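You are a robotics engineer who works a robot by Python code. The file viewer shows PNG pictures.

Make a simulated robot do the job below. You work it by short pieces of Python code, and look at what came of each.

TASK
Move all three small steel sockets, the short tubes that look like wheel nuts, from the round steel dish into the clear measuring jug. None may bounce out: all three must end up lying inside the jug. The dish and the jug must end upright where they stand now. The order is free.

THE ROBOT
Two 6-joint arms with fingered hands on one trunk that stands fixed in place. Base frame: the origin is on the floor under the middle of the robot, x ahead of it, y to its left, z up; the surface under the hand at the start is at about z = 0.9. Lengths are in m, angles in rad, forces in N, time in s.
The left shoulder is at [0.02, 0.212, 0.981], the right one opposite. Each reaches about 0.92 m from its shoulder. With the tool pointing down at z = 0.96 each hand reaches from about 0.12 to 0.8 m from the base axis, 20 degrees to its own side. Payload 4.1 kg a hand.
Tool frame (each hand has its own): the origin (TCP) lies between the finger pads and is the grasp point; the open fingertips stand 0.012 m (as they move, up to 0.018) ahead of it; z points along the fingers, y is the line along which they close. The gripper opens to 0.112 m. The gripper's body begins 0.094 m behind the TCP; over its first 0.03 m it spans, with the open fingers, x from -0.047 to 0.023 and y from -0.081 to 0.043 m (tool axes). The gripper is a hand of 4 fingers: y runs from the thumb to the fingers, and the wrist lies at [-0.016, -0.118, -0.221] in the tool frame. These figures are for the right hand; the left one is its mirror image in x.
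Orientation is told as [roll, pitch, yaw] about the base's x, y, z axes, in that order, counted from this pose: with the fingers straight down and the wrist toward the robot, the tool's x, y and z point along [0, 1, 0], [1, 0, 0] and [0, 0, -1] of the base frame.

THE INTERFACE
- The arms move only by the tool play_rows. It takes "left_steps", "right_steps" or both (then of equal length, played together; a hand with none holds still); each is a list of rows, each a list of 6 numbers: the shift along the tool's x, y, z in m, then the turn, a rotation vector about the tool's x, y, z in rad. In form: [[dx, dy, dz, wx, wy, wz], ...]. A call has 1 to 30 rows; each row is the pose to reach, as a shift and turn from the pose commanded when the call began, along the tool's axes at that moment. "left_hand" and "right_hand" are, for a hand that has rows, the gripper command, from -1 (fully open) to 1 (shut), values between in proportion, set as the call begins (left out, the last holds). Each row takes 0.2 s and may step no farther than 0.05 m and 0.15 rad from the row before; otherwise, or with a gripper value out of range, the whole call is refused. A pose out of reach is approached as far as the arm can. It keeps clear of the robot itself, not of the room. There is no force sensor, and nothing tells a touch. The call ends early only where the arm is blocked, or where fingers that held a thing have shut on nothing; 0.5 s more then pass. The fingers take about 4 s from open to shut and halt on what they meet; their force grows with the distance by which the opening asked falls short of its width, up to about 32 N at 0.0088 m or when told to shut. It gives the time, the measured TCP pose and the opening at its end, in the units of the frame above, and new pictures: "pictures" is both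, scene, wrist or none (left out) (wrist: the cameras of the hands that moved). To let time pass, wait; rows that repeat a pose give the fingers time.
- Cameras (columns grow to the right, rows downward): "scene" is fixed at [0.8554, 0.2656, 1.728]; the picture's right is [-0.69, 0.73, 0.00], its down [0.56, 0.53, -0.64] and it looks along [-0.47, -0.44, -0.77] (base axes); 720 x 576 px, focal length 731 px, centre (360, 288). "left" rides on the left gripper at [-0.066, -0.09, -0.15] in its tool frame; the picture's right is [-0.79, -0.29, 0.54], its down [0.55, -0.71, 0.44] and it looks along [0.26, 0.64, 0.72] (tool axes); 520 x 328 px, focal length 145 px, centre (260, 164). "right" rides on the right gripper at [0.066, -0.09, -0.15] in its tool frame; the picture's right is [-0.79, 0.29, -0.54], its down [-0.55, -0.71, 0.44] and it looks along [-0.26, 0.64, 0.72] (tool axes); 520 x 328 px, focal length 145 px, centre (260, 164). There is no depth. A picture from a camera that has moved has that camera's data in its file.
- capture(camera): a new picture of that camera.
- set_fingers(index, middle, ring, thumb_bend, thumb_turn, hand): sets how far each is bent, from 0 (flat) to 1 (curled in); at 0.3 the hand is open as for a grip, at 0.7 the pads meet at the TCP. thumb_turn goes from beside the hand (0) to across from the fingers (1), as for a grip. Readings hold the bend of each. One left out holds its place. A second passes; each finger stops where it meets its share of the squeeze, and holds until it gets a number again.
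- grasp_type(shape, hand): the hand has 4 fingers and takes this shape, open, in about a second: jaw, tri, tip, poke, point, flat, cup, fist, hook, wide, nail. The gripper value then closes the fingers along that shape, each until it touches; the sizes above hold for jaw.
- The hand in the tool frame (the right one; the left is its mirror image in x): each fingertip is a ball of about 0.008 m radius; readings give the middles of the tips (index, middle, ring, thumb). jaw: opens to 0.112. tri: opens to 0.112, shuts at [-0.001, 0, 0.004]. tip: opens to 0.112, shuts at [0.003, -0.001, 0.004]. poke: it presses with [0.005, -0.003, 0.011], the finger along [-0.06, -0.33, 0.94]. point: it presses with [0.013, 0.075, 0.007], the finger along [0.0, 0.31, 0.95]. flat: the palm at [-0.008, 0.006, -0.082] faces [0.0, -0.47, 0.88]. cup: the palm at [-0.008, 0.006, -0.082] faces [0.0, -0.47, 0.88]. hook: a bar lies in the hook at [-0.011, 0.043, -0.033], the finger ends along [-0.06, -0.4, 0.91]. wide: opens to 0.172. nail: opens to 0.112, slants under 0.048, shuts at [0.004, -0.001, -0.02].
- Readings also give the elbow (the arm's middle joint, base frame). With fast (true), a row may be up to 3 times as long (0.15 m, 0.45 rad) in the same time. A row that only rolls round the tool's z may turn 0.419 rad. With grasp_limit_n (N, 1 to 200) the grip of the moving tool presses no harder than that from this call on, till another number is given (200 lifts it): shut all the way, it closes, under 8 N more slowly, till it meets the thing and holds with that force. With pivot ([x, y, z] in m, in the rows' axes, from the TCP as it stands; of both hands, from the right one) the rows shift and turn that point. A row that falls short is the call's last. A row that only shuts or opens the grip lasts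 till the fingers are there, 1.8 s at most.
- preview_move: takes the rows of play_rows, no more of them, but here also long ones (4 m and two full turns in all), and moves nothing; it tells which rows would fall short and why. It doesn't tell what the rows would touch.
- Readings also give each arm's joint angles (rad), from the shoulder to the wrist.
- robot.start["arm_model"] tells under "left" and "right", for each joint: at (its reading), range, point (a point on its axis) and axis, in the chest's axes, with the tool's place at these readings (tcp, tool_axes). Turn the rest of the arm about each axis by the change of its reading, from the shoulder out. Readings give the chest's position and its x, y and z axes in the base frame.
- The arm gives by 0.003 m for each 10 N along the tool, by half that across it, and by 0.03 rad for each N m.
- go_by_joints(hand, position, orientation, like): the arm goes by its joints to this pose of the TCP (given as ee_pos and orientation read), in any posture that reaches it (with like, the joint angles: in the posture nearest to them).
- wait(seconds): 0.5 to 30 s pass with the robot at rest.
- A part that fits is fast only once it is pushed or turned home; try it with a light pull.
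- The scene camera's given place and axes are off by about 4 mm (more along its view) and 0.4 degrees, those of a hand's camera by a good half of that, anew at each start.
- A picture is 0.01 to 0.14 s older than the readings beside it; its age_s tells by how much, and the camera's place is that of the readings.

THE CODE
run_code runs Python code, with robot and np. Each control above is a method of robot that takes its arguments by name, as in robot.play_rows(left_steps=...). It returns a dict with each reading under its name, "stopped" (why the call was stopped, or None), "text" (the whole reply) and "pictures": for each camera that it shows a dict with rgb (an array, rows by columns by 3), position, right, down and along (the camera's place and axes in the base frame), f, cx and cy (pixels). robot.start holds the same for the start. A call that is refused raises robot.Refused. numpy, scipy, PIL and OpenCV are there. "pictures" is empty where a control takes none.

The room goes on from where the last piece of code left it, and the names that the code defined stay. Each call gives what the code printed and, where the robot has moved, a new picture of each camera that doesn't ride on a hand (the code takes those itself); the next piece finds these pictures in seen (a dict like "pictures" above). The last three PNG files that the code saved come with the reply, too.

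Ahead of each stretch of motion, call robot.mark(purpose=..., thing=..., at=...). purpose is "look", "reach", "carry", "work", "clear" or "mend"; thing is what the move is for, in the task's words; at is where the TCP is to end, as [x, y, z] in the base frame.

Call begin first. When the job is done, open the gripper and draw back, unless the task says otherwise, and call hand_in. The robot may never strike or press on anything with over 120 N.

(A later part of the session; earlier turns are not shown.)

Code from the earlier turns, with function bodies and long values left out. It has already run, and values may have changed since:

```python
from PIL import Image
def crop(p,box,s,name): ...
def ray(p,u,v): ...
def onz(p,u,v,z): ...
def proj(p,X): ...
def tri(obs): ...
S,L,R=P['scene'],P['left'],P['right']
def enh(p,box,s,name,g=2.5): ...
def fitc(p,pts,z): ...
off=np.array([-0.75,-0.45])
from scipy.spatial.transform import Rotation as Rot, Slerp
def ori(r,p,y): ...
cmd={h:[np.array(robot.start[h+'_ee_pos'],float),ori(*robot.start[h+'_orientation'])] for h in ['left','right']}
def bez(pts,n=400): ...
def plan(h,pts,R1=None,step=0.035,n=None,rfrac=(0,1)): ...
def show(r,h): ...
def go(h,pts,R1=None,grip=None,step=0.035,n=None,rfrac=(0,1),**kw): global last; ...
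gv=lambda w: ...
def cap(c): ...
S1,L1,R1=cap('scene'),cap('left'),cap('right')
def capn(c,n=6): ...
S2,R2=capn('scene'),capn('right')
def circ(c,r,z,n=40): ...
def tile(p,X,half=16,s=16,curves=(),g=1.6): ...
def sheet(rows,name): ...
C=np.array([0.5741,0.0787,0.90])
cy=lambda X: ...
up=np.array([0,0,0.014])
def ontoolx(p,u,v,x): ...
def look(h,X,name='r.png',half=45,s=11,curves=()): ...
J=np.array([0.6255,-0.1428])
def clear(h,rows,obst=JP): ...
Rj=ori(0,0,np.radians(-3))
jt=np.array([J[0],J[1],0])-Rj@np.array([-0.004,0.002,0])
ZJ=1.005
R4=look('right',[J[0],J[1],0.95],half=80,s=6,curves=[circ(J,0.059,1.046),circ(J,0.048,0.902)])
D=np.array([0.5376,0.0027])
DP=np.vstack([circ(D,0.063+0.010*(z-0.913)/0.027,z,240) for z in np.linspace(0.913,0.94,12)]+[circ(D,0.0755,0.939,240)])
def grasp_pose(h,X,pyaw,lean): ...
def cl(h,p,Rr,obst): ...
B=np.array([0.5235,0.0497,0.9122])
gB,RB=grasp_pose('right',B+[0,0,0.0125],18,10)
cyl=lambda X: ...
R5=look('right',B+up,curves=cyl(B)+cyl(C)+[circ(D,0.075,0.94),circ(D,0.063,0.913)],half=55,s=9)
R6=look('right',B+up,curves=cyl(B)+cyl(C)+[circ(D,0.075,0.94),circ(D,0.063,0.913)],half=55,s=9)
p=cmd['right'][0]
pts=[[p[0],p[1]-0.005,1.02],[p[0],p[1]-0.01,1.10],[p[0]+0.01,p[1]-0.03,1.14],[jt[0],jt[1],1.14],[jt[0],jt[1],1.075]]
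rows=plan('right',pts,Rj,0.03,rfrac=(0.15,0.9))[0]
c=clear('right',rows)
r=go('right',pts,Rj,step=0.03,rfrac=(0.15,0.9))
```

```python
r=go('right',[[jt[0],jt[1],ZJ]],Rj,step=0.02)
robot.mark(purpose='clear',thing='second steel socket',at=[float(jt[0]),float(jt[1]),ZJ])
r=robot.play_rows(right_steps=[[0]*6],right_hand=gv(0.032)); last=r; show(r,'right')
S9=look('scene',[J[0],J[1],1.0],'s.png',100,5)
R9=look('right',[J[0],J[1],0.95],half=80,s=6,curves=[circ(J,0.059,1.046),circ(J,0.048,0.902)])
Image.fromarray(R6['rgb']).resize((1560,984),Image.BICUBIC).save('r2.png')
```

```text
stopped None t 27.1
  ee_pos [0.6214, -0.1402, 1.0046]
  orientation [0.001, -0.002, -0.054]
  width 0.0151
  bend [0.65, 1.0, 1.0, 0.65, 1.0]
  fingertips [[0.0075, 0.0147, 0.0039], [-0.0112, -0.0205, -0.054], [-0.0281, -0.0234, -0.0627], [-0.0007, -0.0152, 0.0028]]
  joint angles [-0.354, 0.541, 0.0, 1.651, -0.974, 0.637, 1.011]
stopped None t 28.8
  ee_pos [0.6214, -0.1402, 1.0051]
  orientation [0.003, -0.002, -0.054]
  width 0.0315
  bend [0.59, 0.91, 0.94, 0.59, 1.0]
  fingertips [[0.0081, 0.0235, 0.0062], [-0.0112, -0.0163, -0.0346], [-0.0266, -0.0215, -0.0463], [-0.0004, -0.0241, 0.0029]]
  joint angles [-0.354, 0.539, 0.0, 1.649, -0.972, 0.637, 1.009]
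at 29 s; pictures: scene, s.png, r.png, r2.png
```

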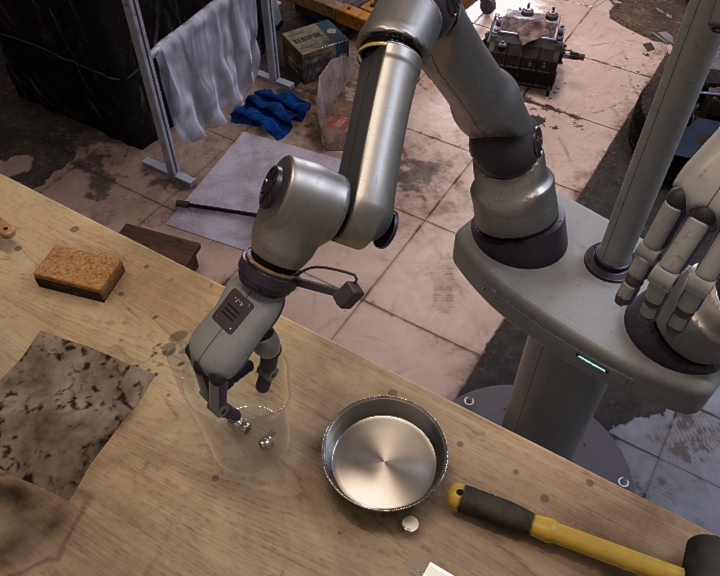

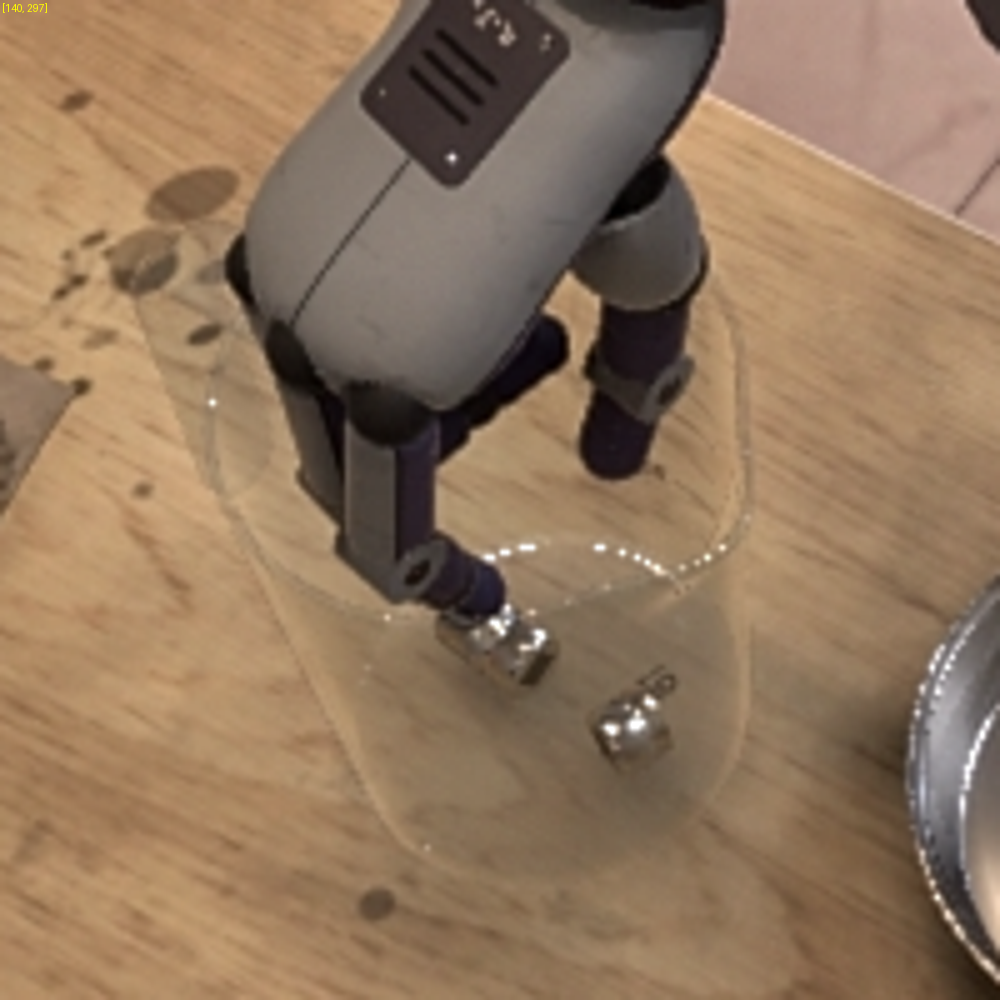

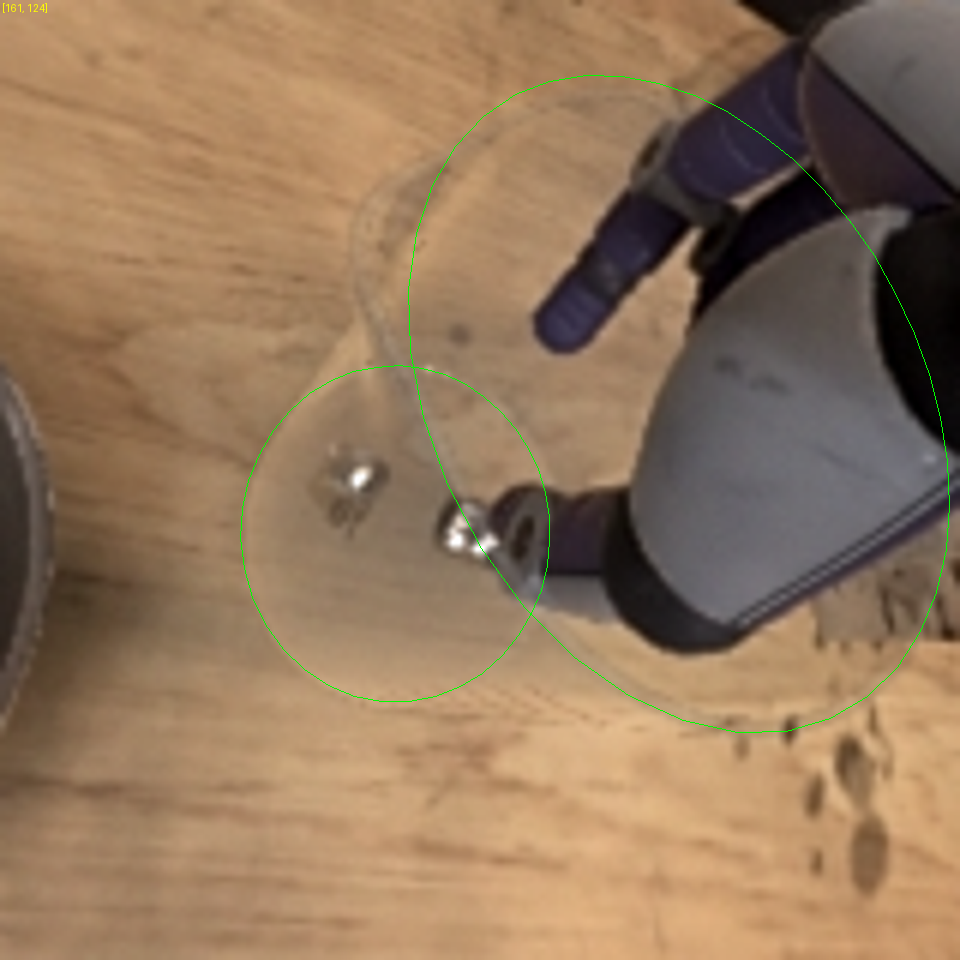

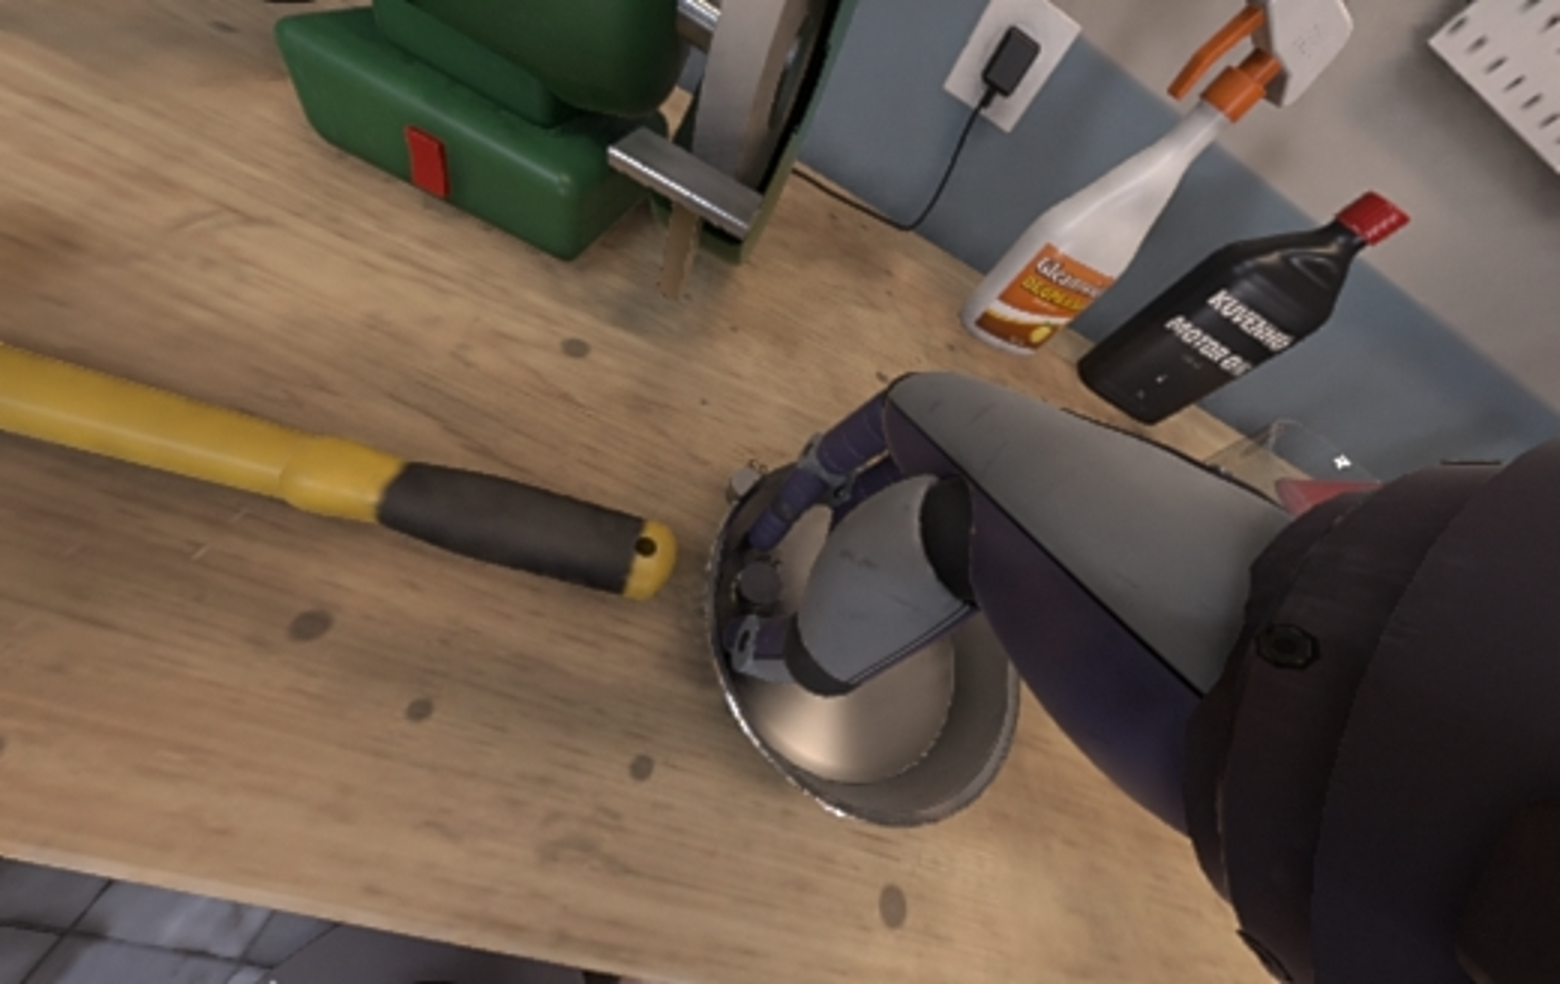

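```python
sh1=tri([(R,157.5,63.3),(L,266,127.2),(R1,815/3,62/3)]);sh2=tri([(R,161.5,50),(L,260.5,122)]);print(sh1,sh2)
sh1=sh1[0];sh2=sh2[0]
sh3=onz(R,124.3,27,sh2[2]);sh4=onz(R,121,41.3,sh1[2]);print(sh3,sh4)
rc1=tri([(R1,660/3,322/3),(R6,745/3,233/3),(S,430+off[0],562+off[1])]);rc2=tri([(R1,531/3,237/3),(R6,610/3,152/3),(R,358/3,273/3)]);print(rc1,rc2)
print('post',tri([(R1,592/3,352/3),(R6,673/3,293/3),(R,139,110)]))
print('guard low',tri([(R6,738/3,262/3),(R4,45/3,135/3)]))
ham=tri([(R6,647/3,547/3),(R1,527/3,611/3),(S,460+off[0],492.2+off[1])]);print('hammer hole',ham)
print('hammer end',onz(R6,676/3,562/3,0.915),onz(R6,380/3,490/3,0.915))
print('C',tri([(S2,394+(1288-1024)/16+off[0],507+265/16+off[1]),(R2,197+(1305-1024)/16,164+265/16),(R5,190+478/9,148+220/9),(R6,197+468/9,140+190/9)]))
def quad(a,b,c,d,n=15):
    a,b,c,d=map(np.array,(a,b,c,d));return np.array([(1-s)*((1-t)*a+t*b)+s*((1-t)*d+t*c) for s in np.linspace(0,1,n) for t in np.linspace(0,1,n)])
ex=np.array([0.97,0.24,0])
GP=np.vstack([quad(sh1,sh2,sh3,sh4),quad(rc1[0],rc2[0],rc2[0]+0.035*ex,rc1[0]+0.035*ex),quad([0.655,0.14,0.95],[0.655,0.14,1.12],[0.64,0.20,1.12],[0.64,0.20,0.95]),np.array([[0.62,0.165,z] for z in np.linspace(0.95,1,8)])])
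he=onz(R6,676/3,562/3,0.915);hf=onz(R6,380/3,490/3,0.915)
HP=quad(he+[0.018,0,0.014],he+[-0.018,0,0.014],hf+[-0.018,0,0.014],hf+[0.018,0,0.014])
C=np.array([0.5748,0.0772,0.9005])
for h in ('left','right'):
  for py in (-32,-26,-20):
    for l in ((0,-5,-10,-15,-20) if h=='left' else (-20,-30,-40)):
        p_,R_=grasp_pose(h,C+[0,0,0.0135],py,l)
        print(h,py,l,cl(h,p_,R_,DP),cl(h,p_,R_,GP),cl(h,p_,R_,HP))
```

```text
(array([0.66113583, 0.14020548, 1.09853126]), [array([ 0.3, -0. ]), array([0.1, 0.2]), array([ 0.2, -0.6])]) (array([0.67614769, 0.14451102, 1.12124547]), [array([-0.3,  0.8]), array([-0.3, -0.4])])
[0.66284202 0.21392463 1.12124547] [0.64643622 0.20963934 1.09853126]
(array([0.62055936, 0.13604335, 0.99751402]), [array([-0.6,  0.1]), array([-0.4, -0.6]), array([-1.3, -0.5])]) (array([0.60520249, 0.1910156 , 1.0003548 ]), [array([-0.4, -1. ]), array([-0.3, -0.1]), array([0.5, 0.5])])
post (array([0.62434498, 0.16246316, 0.94808851]), [array([-0.3, -0.2]), array([-0. , -0.3]), array([0.2, 0.3])])
guard low (array([0.6602594 , 0.14931641, 0.96541123]), [array([-0.1, -3. ]), array([3.4, 5.2])])
hammer hole (array([0.51146079, 0.09594184, 0.92487258]), [array([-0.8, -0.2]), array([-0.9, -0.2]), array([-1.7, -0.7])])
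hammer end [0.51764078 0.08279384 0.915     ] [0.47969445 0.18328238 0.915     ]
C (array([0.57477706, 0.07724347, 0.91338316]), [array([-0.6, -0.5]), array([-0.3, -0.2]), array([0., 0.]), array([-0.3,  0. ])])
left -32 0 (0.0027, 2) (0.0166, 10) (0.0054, 13)
left -32 -5 (0.0046, 2) (0.0106, 10) (0.0065, 13)
left -32 -10 (0.0066, 2) (0.0065, 10) (0.0074, 13)
left -32 -15 (0.0086, 2) (0.0055, 10) (0.0083, 13)
left -32 -20 (0.0105, 2) (0.0074, 10) (0.0093, 13)
left -26 0 (0.0003, 14) (0.013, 10) (0.0029, 13)
left -26 -5 (0.0026, 14) (0.0064, 10) (0.004, 13)
left -26 -10 (0.0048, 14) (0.0018, 10) (0.0051, 13)
left -26 -15 (0.0071, 14) (0.0012, 10) (0.0062, 13)
left -26 -20 (0.0088, 13) (0.0046, 10) (0.0069, 13)
left -20 0 (-0.0029, 14) (0.0104, 10) (0.0009, 13)
left -20 -5 (-0.0006, 14) (0.0036, 10) (0.0017, 13)
left -20 -10 (0.0016, 14) (-0.0008, 10) (0.0026, 13)
left -20 -15 (0.0039, 14) (-0.0007, 10) (0.0036, 13)
left -20 -20 (0.0061, 14) (0.0039, 10) (0.0045, 13)
right -32 -20 (-0.0031, 5) (0.0281, 17) (0.0123, 13)
right -32 -30 (0.0003, 5) (0.0272, 17) (0.0143, 13)
right -32 -40 (0.0044, 5) (0.0179, 19) (0.0163, 13)
right -26 -20 (-0.0019, 5) (0.037, 4) (0.0095, 13)
right -26 -30 (0.0019, 6) (0.0294, 4) (0.0113, 13)
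right -26 -40 (0.0063, 6) (0.0267, 19) (0.0131, 13)
right -20 -20 (-0.0016, 6) (0.0334, 4) (0.0069, 13)
right -20 -30 (0.0022, 6) (0.0257, 4) (0.0084, 13)
right -20 -40 (0.0065, 6) (0.0234, 4) (0.0101, 13)
at 29 s; pictures: none, as the robot has not moved
```

```python
gC,RC=grasp_pose('left',C+[0,0,0.0135],-30,-5)
print(gC,cl('left',gC,RC,DP),cl('left',gC,RC,GP),cl('left',gC,RC,HP))
hvC=gC+[0,0,0.052]
ptsL=[[0.47,0.10,1.22],[hvC[0]-0.015,hvC[1]-0.012,1.13],[hvC[0]-0.003,hvC[1]-0.005,1.04],hvC]
rowsL=plan('left',ptsL,RC,0.04,rfrac=(0,0.7))[0]
def clrows(h,rows,ob):
    p0,Ra=cmd[h];return [cl(h,p0+Ra@r[:3],Ra@Rot.from_rotvec(r[3:]).as_matrix(),ob)[0] for r in rows]
print(clrows('left',rowsL,GP))
pv=robot.preview_move(left_steps=plan('left',ptsL[:-1]+[gC],RC,0.04,rfrac=(0,0.7))[0])['text'];print(pv)
assert 'every row is in reach' in pv
p=cmd['right'][0]; home=[0.46,-0.30,1.15]
pts=[[p[0],p[1],1.08],[p[0],p[1],1.13],[p[0],p[1],1.15],home]
c=clear('right',plan('right',pts,Rj,0.04)[0]);print(c); assert c.min()>0.006
robot.mark(purpose='clear',thing='measuring jug',at=home)
r=go('right',pts,Rj,step=0.04)
```

```text
[0.57758974 0.08049907 0.91764328] (0.0047, 14) (0.009, 10) (0.0057, 13)
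[0.2821, 0.2725, 0.2576, 0.2377, 0.2133, 0.1843, 0.1522, 0.1186, 0.0875, 0.0643, 0.0465, 0.0375, 0.0336, 0.0261, 0.0208, 0.0201]
every row is in reach
left fingertips at the last pose, as now bent (base frame): [[0.632, 0.049, 0.914], [0.64, 0.07, 0.912], [0.648, 0.092, 0.914], [0.516, 0.102, 0.917]]
[0.009 0.01  0.023 0.036 0.058 0.064 0.073 0.091 0.115 0.137 0.156 0.169
 0.173]
stopped None t 31.8
  ee_pos [0.4594, -0.2993, 1.1482]
  orientation [0.005, -0.003, -0.055]
  width 0.032
  bend [0.59, 0.91, 0.94, 0.59, 1.0]
  fingertips [[0.0081, 0.0235, 0.0062], [-0.0112, -0.0163, -0.0346], [-0.0273, -0.0219, -0.0451], [-0.0004, -0.0241, 0.0029]]
  joint angles [-0.288, -0.019, 0.0, 1.752, -0.614, 0.922, 0.48]
at 32 s; pictures: scene
```

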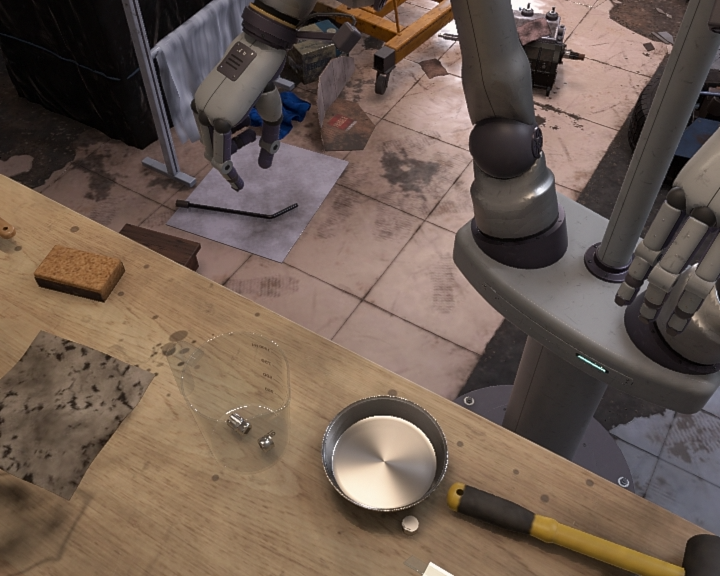

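```python
robot.mark(purpose='reach',thing='third steel socket, beside the dish',at=gC.tolist())
r=robot.grasp_type(shape='tip',hand='left')
r=go('left',ptsL,RC,grip=gv(0.032),step=0.04,rfrac=(0,0.7))
L5=look('left',C+up,curves=cyl(C)+[circ(D,0.075,0.94),circ(D,0.063,0.913)],half=55,s=9,name='l.png')
S5=look('scene',[0.56,0.05,0.93],'s.png',80,6)
Image.fromarray(L5['rgb']).resize((1560,984),Image.BICUBIC).save('l2.png')
```

```text
stopped None t 36.4
  ee_pos [0.5785, 0.0811, 0.9695]
  orientation [-0.085, 0.017, -0.334]
  width 0.03
  bend [0.58, 0.91, 0.94, 0.59, 1.0]
  fingertips [[-0.0082, 0.0231, 0.0051], [0.0111, -0.0158, -0.035], [0.0271, -0.0224, -0.0454], [-0.0002, -0.0244, 0.0039]]
  joint angles [-0.38, 0.518, 0.0, 1.766, -0.62, 0.408, 0.494]
at 36 s; pictures: scene, l.png, s.png, l2.png
```

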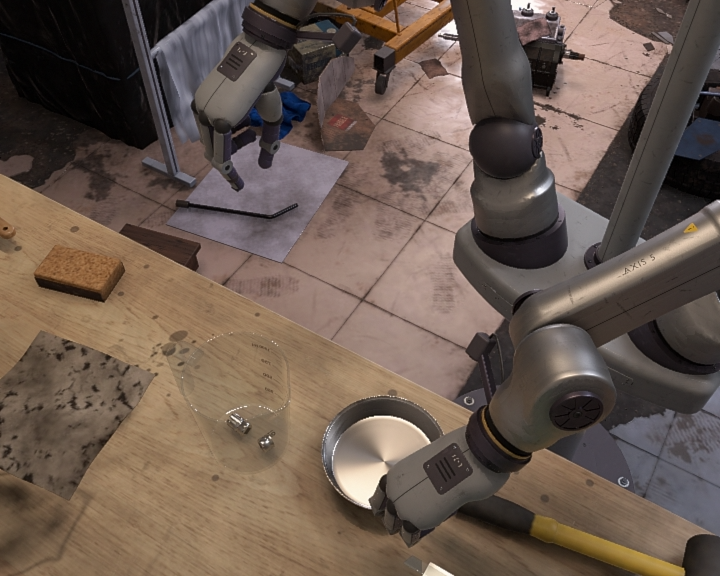

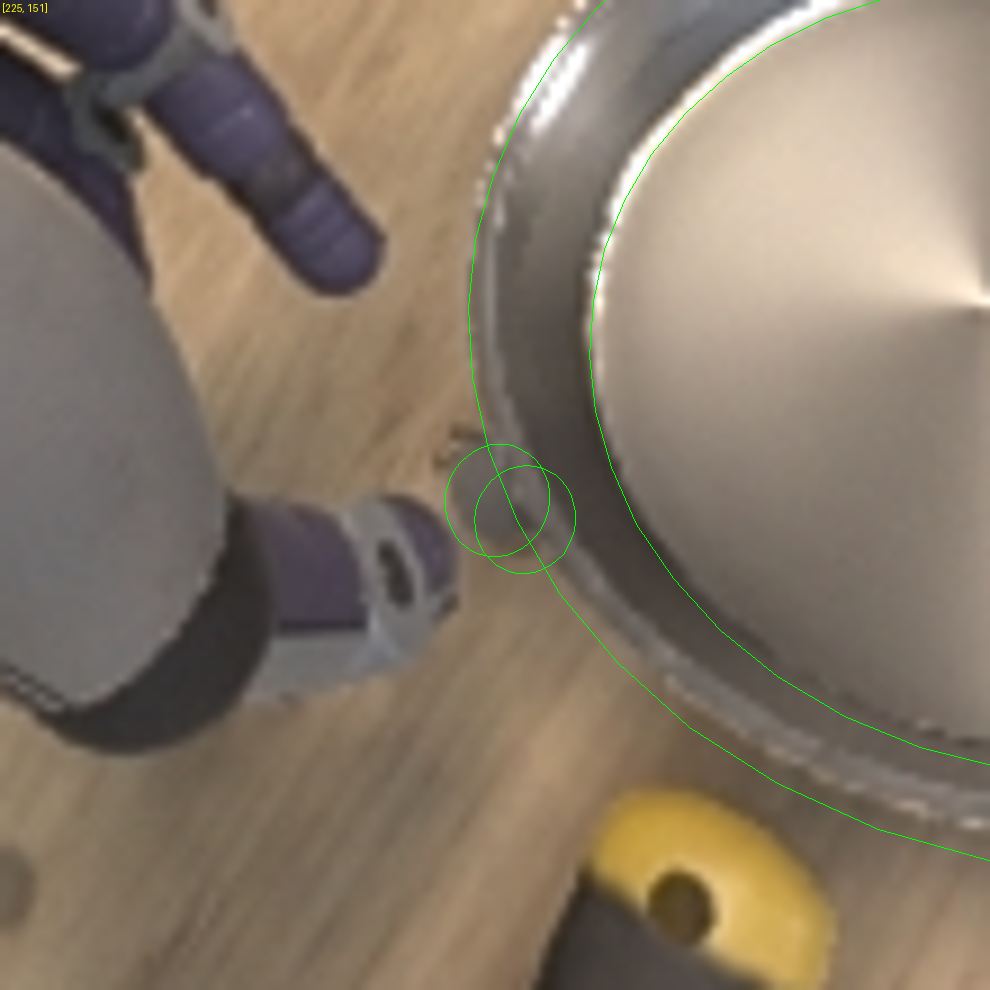

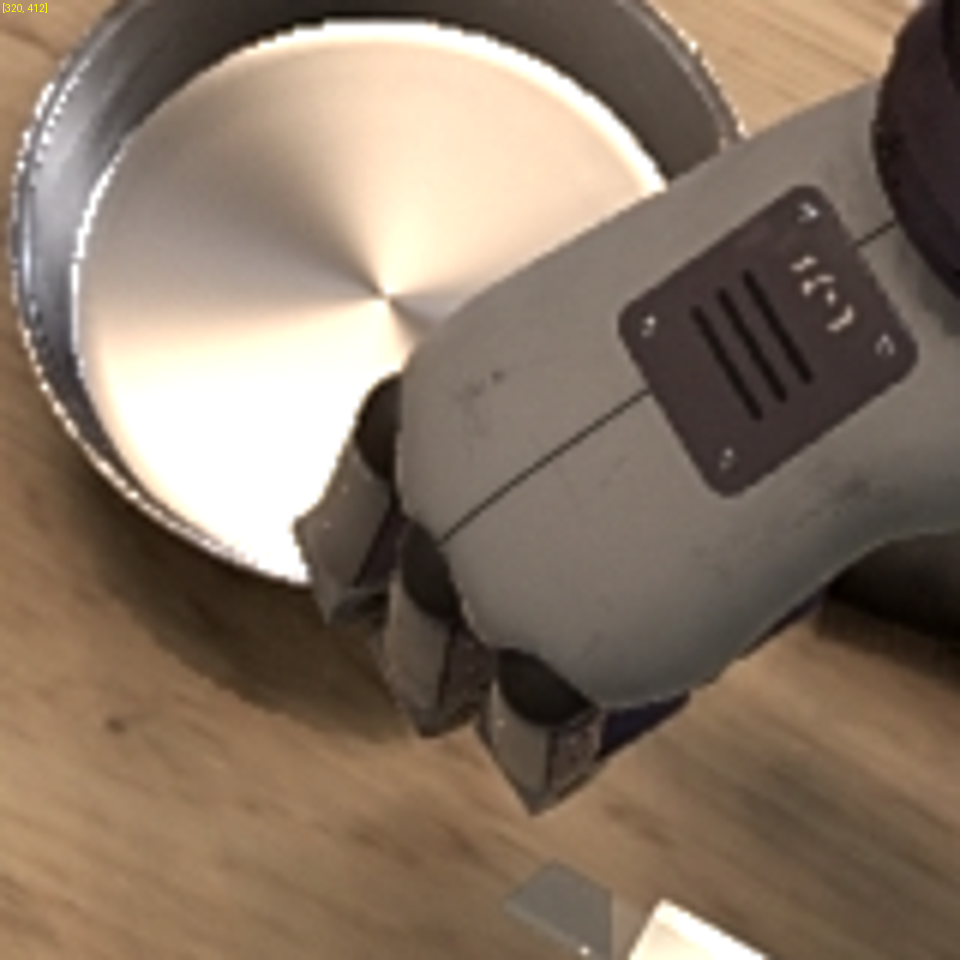

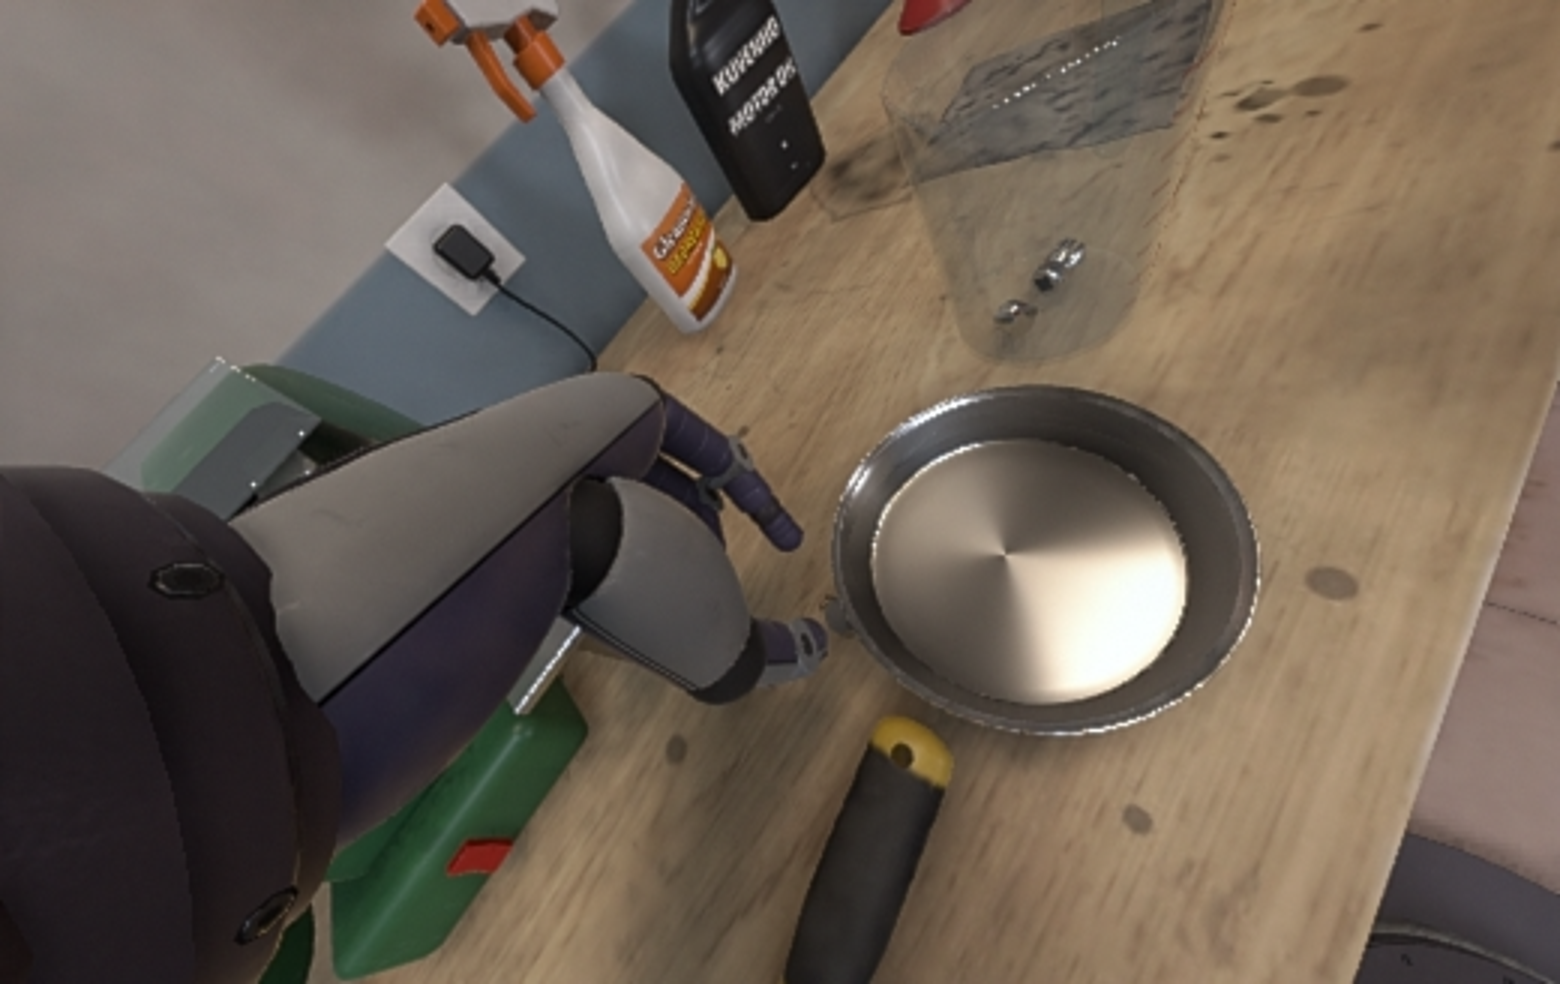

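```python
rad=np.array([0.447,0.894,0])
pts=[gC+[0,0,0.025]+0.004*rad,gC-[0,0,0.0005]]
rows=plan('left',pts,RC,0.013)[0];print(clrows('left',rows,DP),clrows('left',rows,GP))
r=go('left',pts,RC,step=0.013)
L6=look('left',C+up,curves=cyl(C)+[circ(D,0.075,0.94),circ(D,0.063,0.913)],half=45,s=11,name='l.png')
S6=look('scene',[0.56,0.05,0.93],'s.png',80,6)
```

```text
[0.0175, 0.0115, 0.0054, 0.0052, 0.0052, 0.0058, 0.0046] [0.0197, 0.0175, 0.014, 0.0123, 0.0084, 0.0084, 0.0091]
stopped None t 38.1
  ee_pos [0.5768, 0.0818, 0.9163]
  orientation [-0.085, 0.021, -0.33]
  width 0.03
  bend [0.58, 0.91, 0.94, 0.59, 1.0]
  fingertips [[-0.0082, 0.0231, 0.0051], [0.0111, -0.0158, -0.035], [0.0271, -0.0224, -0.0454], [-0.0002, -0.0244, 0.0039]]
  joint angles [-0.307, 0.565, 0.0, 1.916, -0.993, 0.236, 0.831]
at 38 s; pictures: scene, l.png, s.png
```

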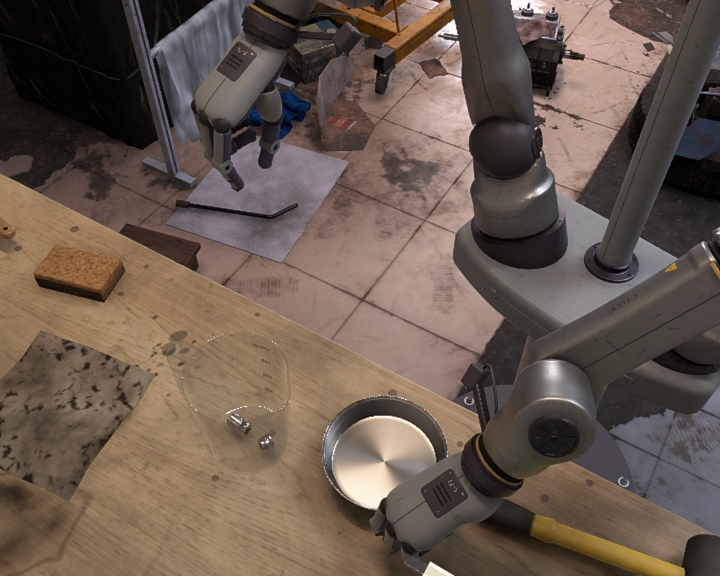

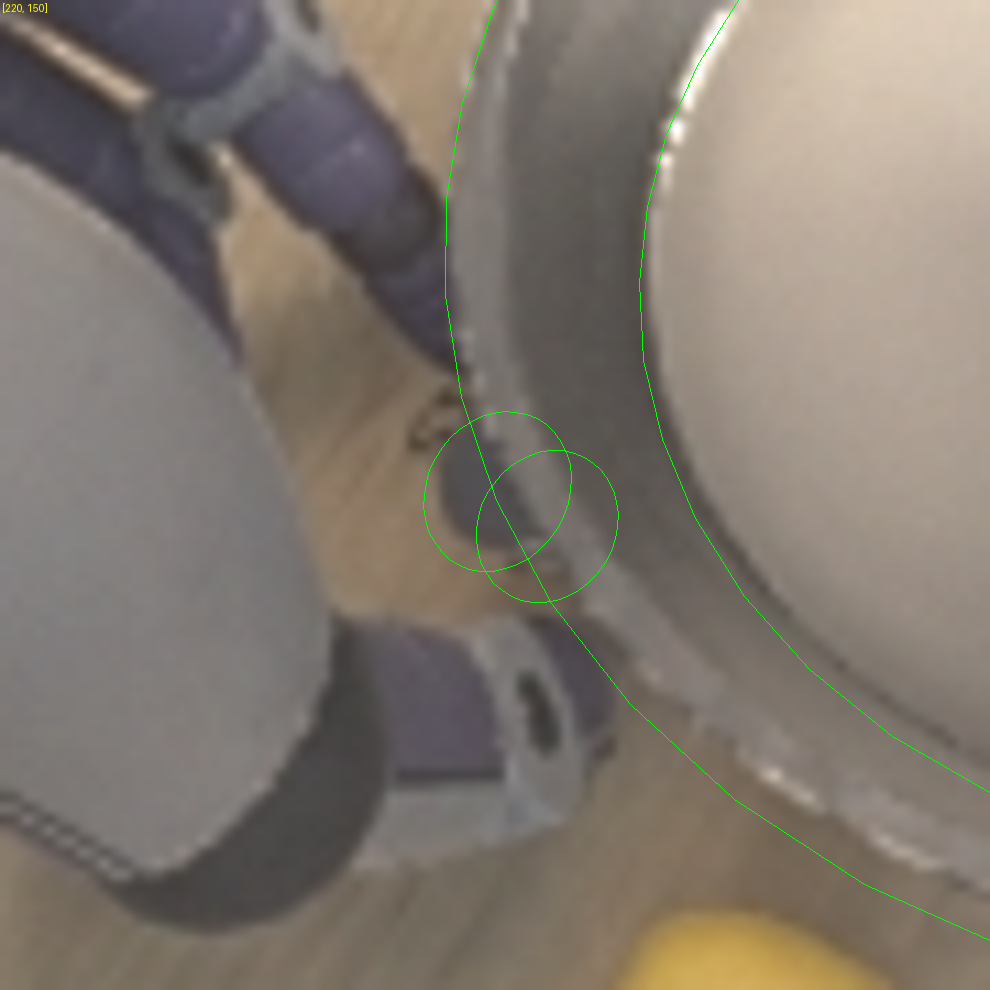

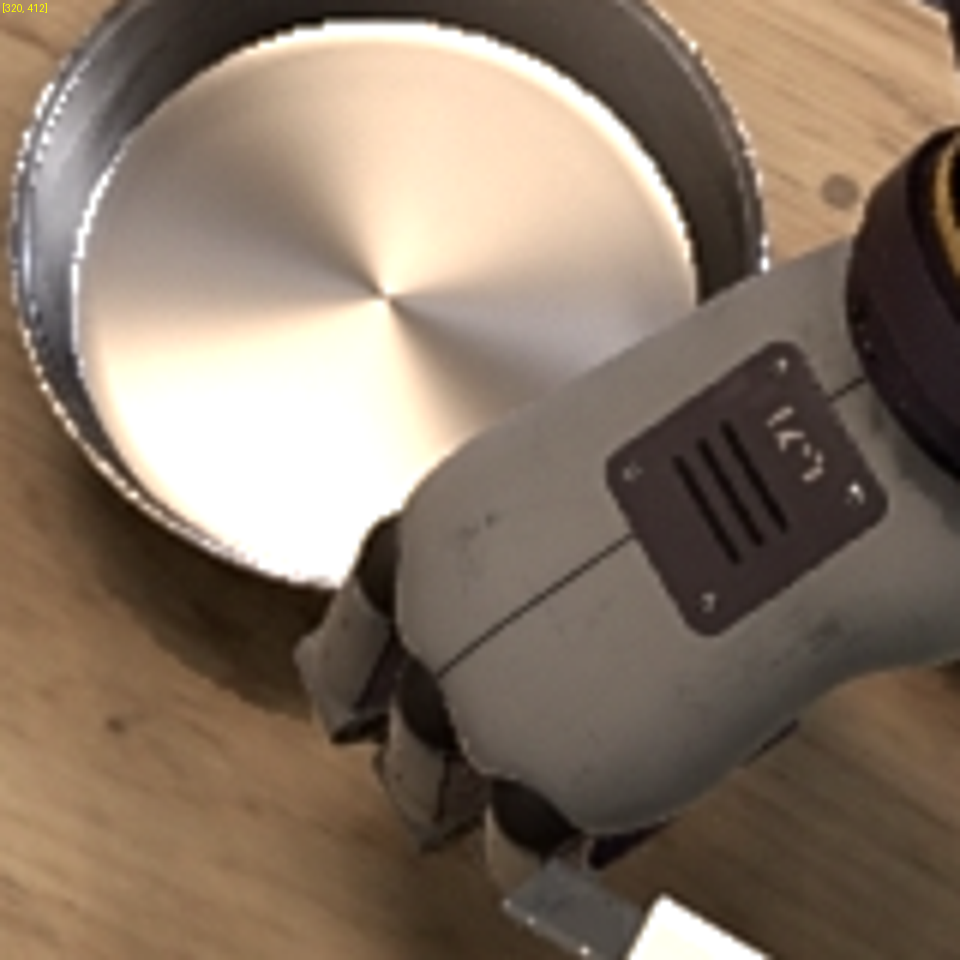

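```python
pt=np.array(last['left_ee_pos']);Rt=ori(*last['left_orientation'])
tips=pt+np.array(last['left_fingertips'])@Rt.T
print(tips[[0,3]],tips[[0,3]].mean(0))
print('index predicted',proj(L6,tips[0]),'seen',225+337/9,151+248/9)
m=tips[[0,3]].mean(0)
Lm=capn('left')
sheet([[tile(Lm,C+up,24,16,g=2.2),tile(Lm,C+up,24,16,curves=[circ(m,0.009,0.9133),tips[[0,3]]],g=2.2)]],'l.png')
```

```text
[[0.59577378 0.06620694 0.91143048]
 [0.55347293 0.08922947 0.91294428]] [0.57462336 0.07771821 0.91218738]
index predicted [262.86773432 179.60178295] seen 262.44444444444446 178.55555555555554
at 38 s; pictures: l.png
```

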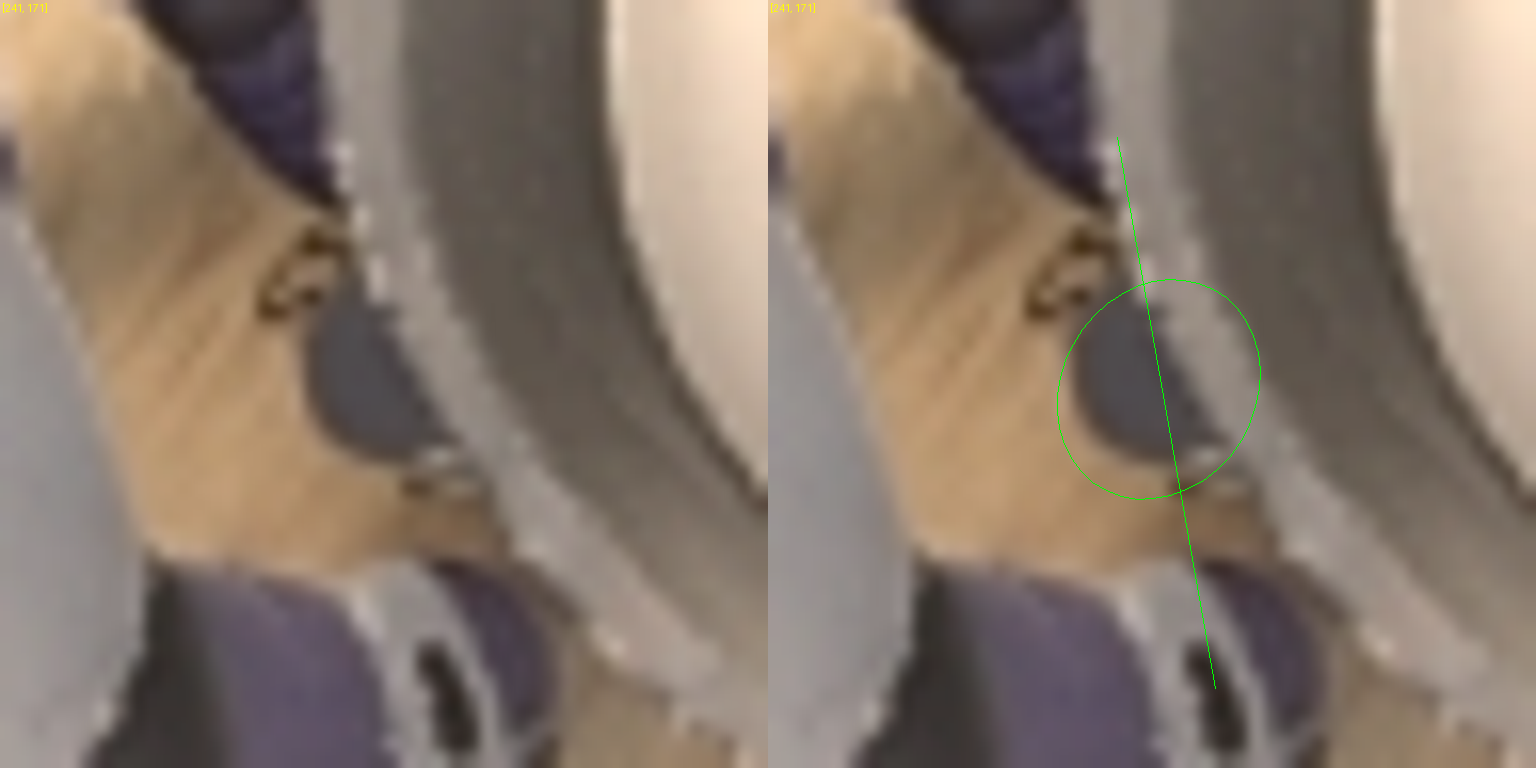

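```python
d=-0.0012*rad
row=[float(x) for x in RC.T@d]+[0,0,0]
r=robot.play_rows(left_steps=[row]*3,left_hand=1,grasp_limit_n=8); last=r; cmd['left'][0]=cmd['left'][0]+d; show(r,'left')
L7=look('left',C+up,curves=cyl(C),half=45,s=11,name='l.png')
```

```text
stopped None t 39.2
  ee_pos [0.5759, 0.0794, 0.9163]
  orientation [-0.088, 0.019, -0.332]
  width 0.0235
  bend [0.66, 0.95, 0.97, 0.61, 1.0]
  fingertips [[-0.0074, 0.0136, 0.0034], [0.0113, -0.0184, -0.0419], [0.027, -0.0233, -0.0514], [0.0008, -0.0181, 0.0019]]
  joint angles [-0.307, 0.564, 0.0, 1.923, -1.016, 0.232, 0.855]
at 39 s; pictures: scene, l.png
```

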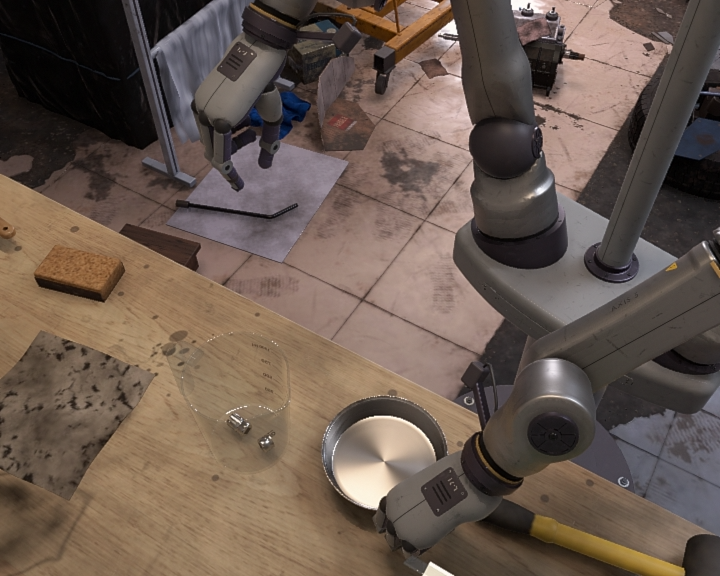

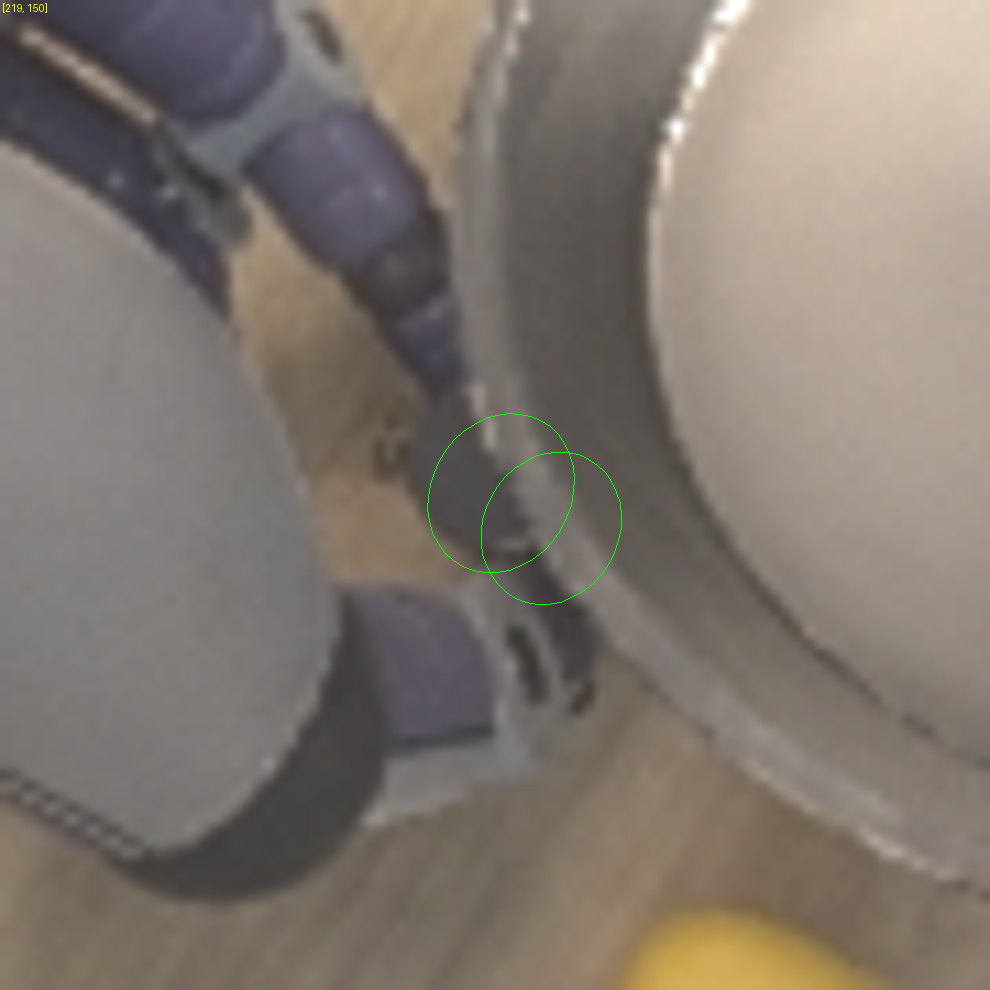

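```python
r=robot.wait(seconds=0.5); last=r; show(r,'left')
pt=np.array(last['left_ee_pos']);Rt=ori(*last['left_orientation'])
tips=pt+np.array(last['left_fingertips'])@Rt.T; m=tips[[0,3]].mean(0); print(m,np.linalg.norm(tips[0]-tips[3]))
Lm=capn('left')
sheet([[tile(Lm,C+up,24,16,g=2.2),tile(Lm,C+up,24,16,curves=[circ(m,0.009,0.9133),tips[[0,3]]],g=2.2)]],'l.png')
```

```text
stopped None t 39.7
  ee_pos [0.5759, 0.0794, 0.9163]
  orientation [-0.087, 0.019, -0.332]
  width 0.0235
  bend [0.66, 0.99, 1.0, 0.61, 1.0]
  fingertips [[-0.0069, 0.0152, 0.0027], [0.0106, -0.021, -0.0503], [0.0269, -0.0244, -0.0606], [0.0003, -0.0173, 0.0025]]
  joint angles [-0.307, 0.564, 0.0, 1.923, -1.016, 0.232, 0.855]
[0.573721   0.07643486 0.91401694] 0.033288586632658365
at 40 s; pictures: scene, l.png
```

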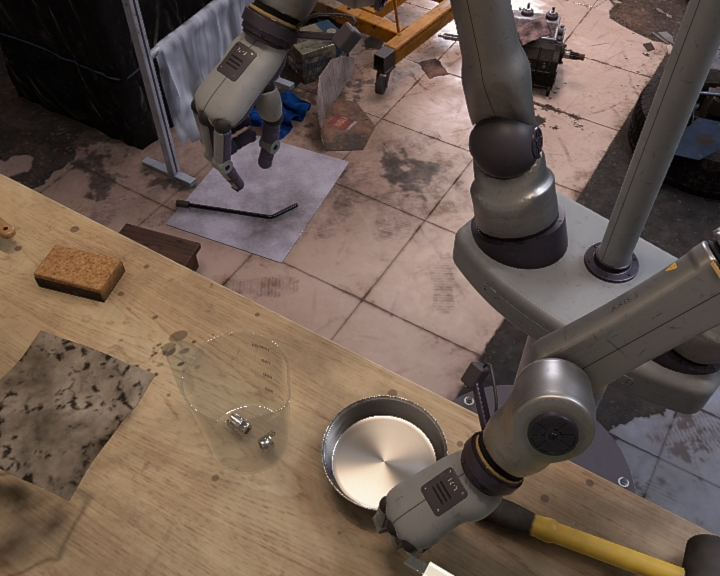

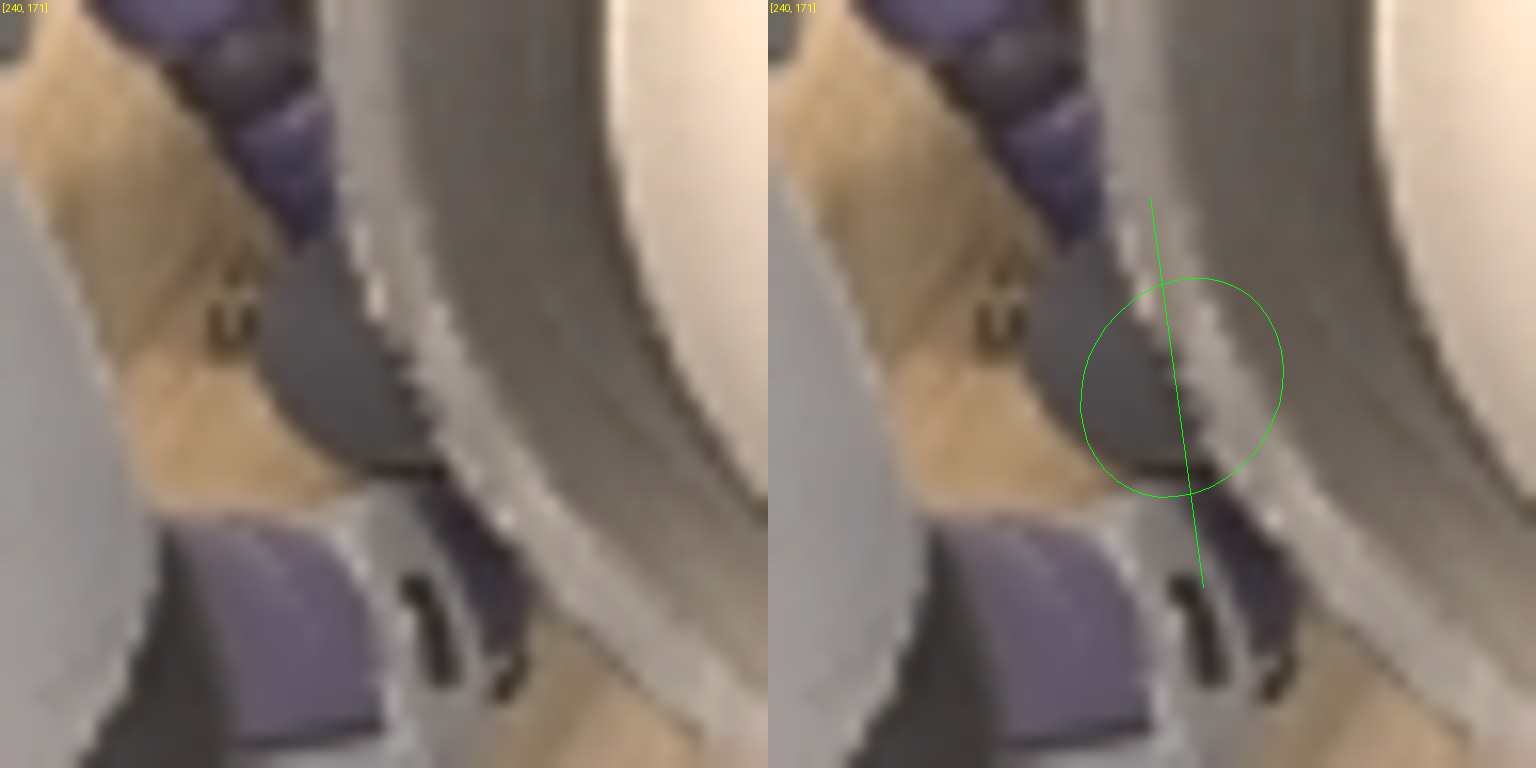

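```python
p=cmd['left'][0]; tg=np.array([0.894,-0.447,0])
pts=[p+0.005*rad+[0,0,0.006],p+0.006*rad-0.002*tg+[0,0,0.03],p+0.003*rad-0.002*tg+[0,0,0.058]]
rows=plan('left',pts,RC,0.011)[0];print(clrows('left',rows,DP),clrows('left',rows,GP))
RjL=ori(0,0,np.radians(-19))
jl=np.array([J[0],J[1],0])-RjL@np.array([0.004,0.002,0])
robot.mark(purpose='carry',thing='third steel socket, into the measuring jug',at=[float(jl[0]),float(jl[1]),ZJ])
r=go('left',pts,RC,step=0.011)
pt=np.array(last['left_ee_pos']);Rt=ori(*last['left_orientation'])
tips=pt+np.array(last['left_fingertips'])@Rt.T; m=tips[[0,3]].mean(0); print(m,np.linalg.norm(tips[0]-tips[3]))
Lm=capn('left')
sheet([[tile(Lm,m,32,12,g=1.8),tile(Lm,m,32,12,curves=[circ(m,0.009,m[2]),tips[[0,3]]],g=1.8)]],'l.png')
```

```text
[0.005, 0.006, 0.0071, 0.0058, 0.0071, 0.0128, 0.0191, 0.0238, 0.0256] [0.009, 0.0073, 0.0082, 0.0126, 0.0123, 0.0157, 0.0172, 0.018, 0.0186]
stopped None t 41.8
  ee_pos [0.5744, 0.0823, 0.9772]
  orientation [-0.085, 0.017, -0.335]
  width 0.0235
  bend [0.66, 1.0, 1.0, 0.61, 1.0]
  fingertips [[-0.0069, 0.0152, 0.0027], [0.0108, -0.0207, -0.053], [0.0274, -0.0241, -0.063], [0.0003, -0.0173, 0.0025]]
  joint angles [-0.384, 0.501, 0.0, 1.763, -0.597, 0.426, 0.471]
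[0.57221783 0.0793443  0.97490773] 0.033288586632658296
at 42 s; pictures: scene, l.png
```

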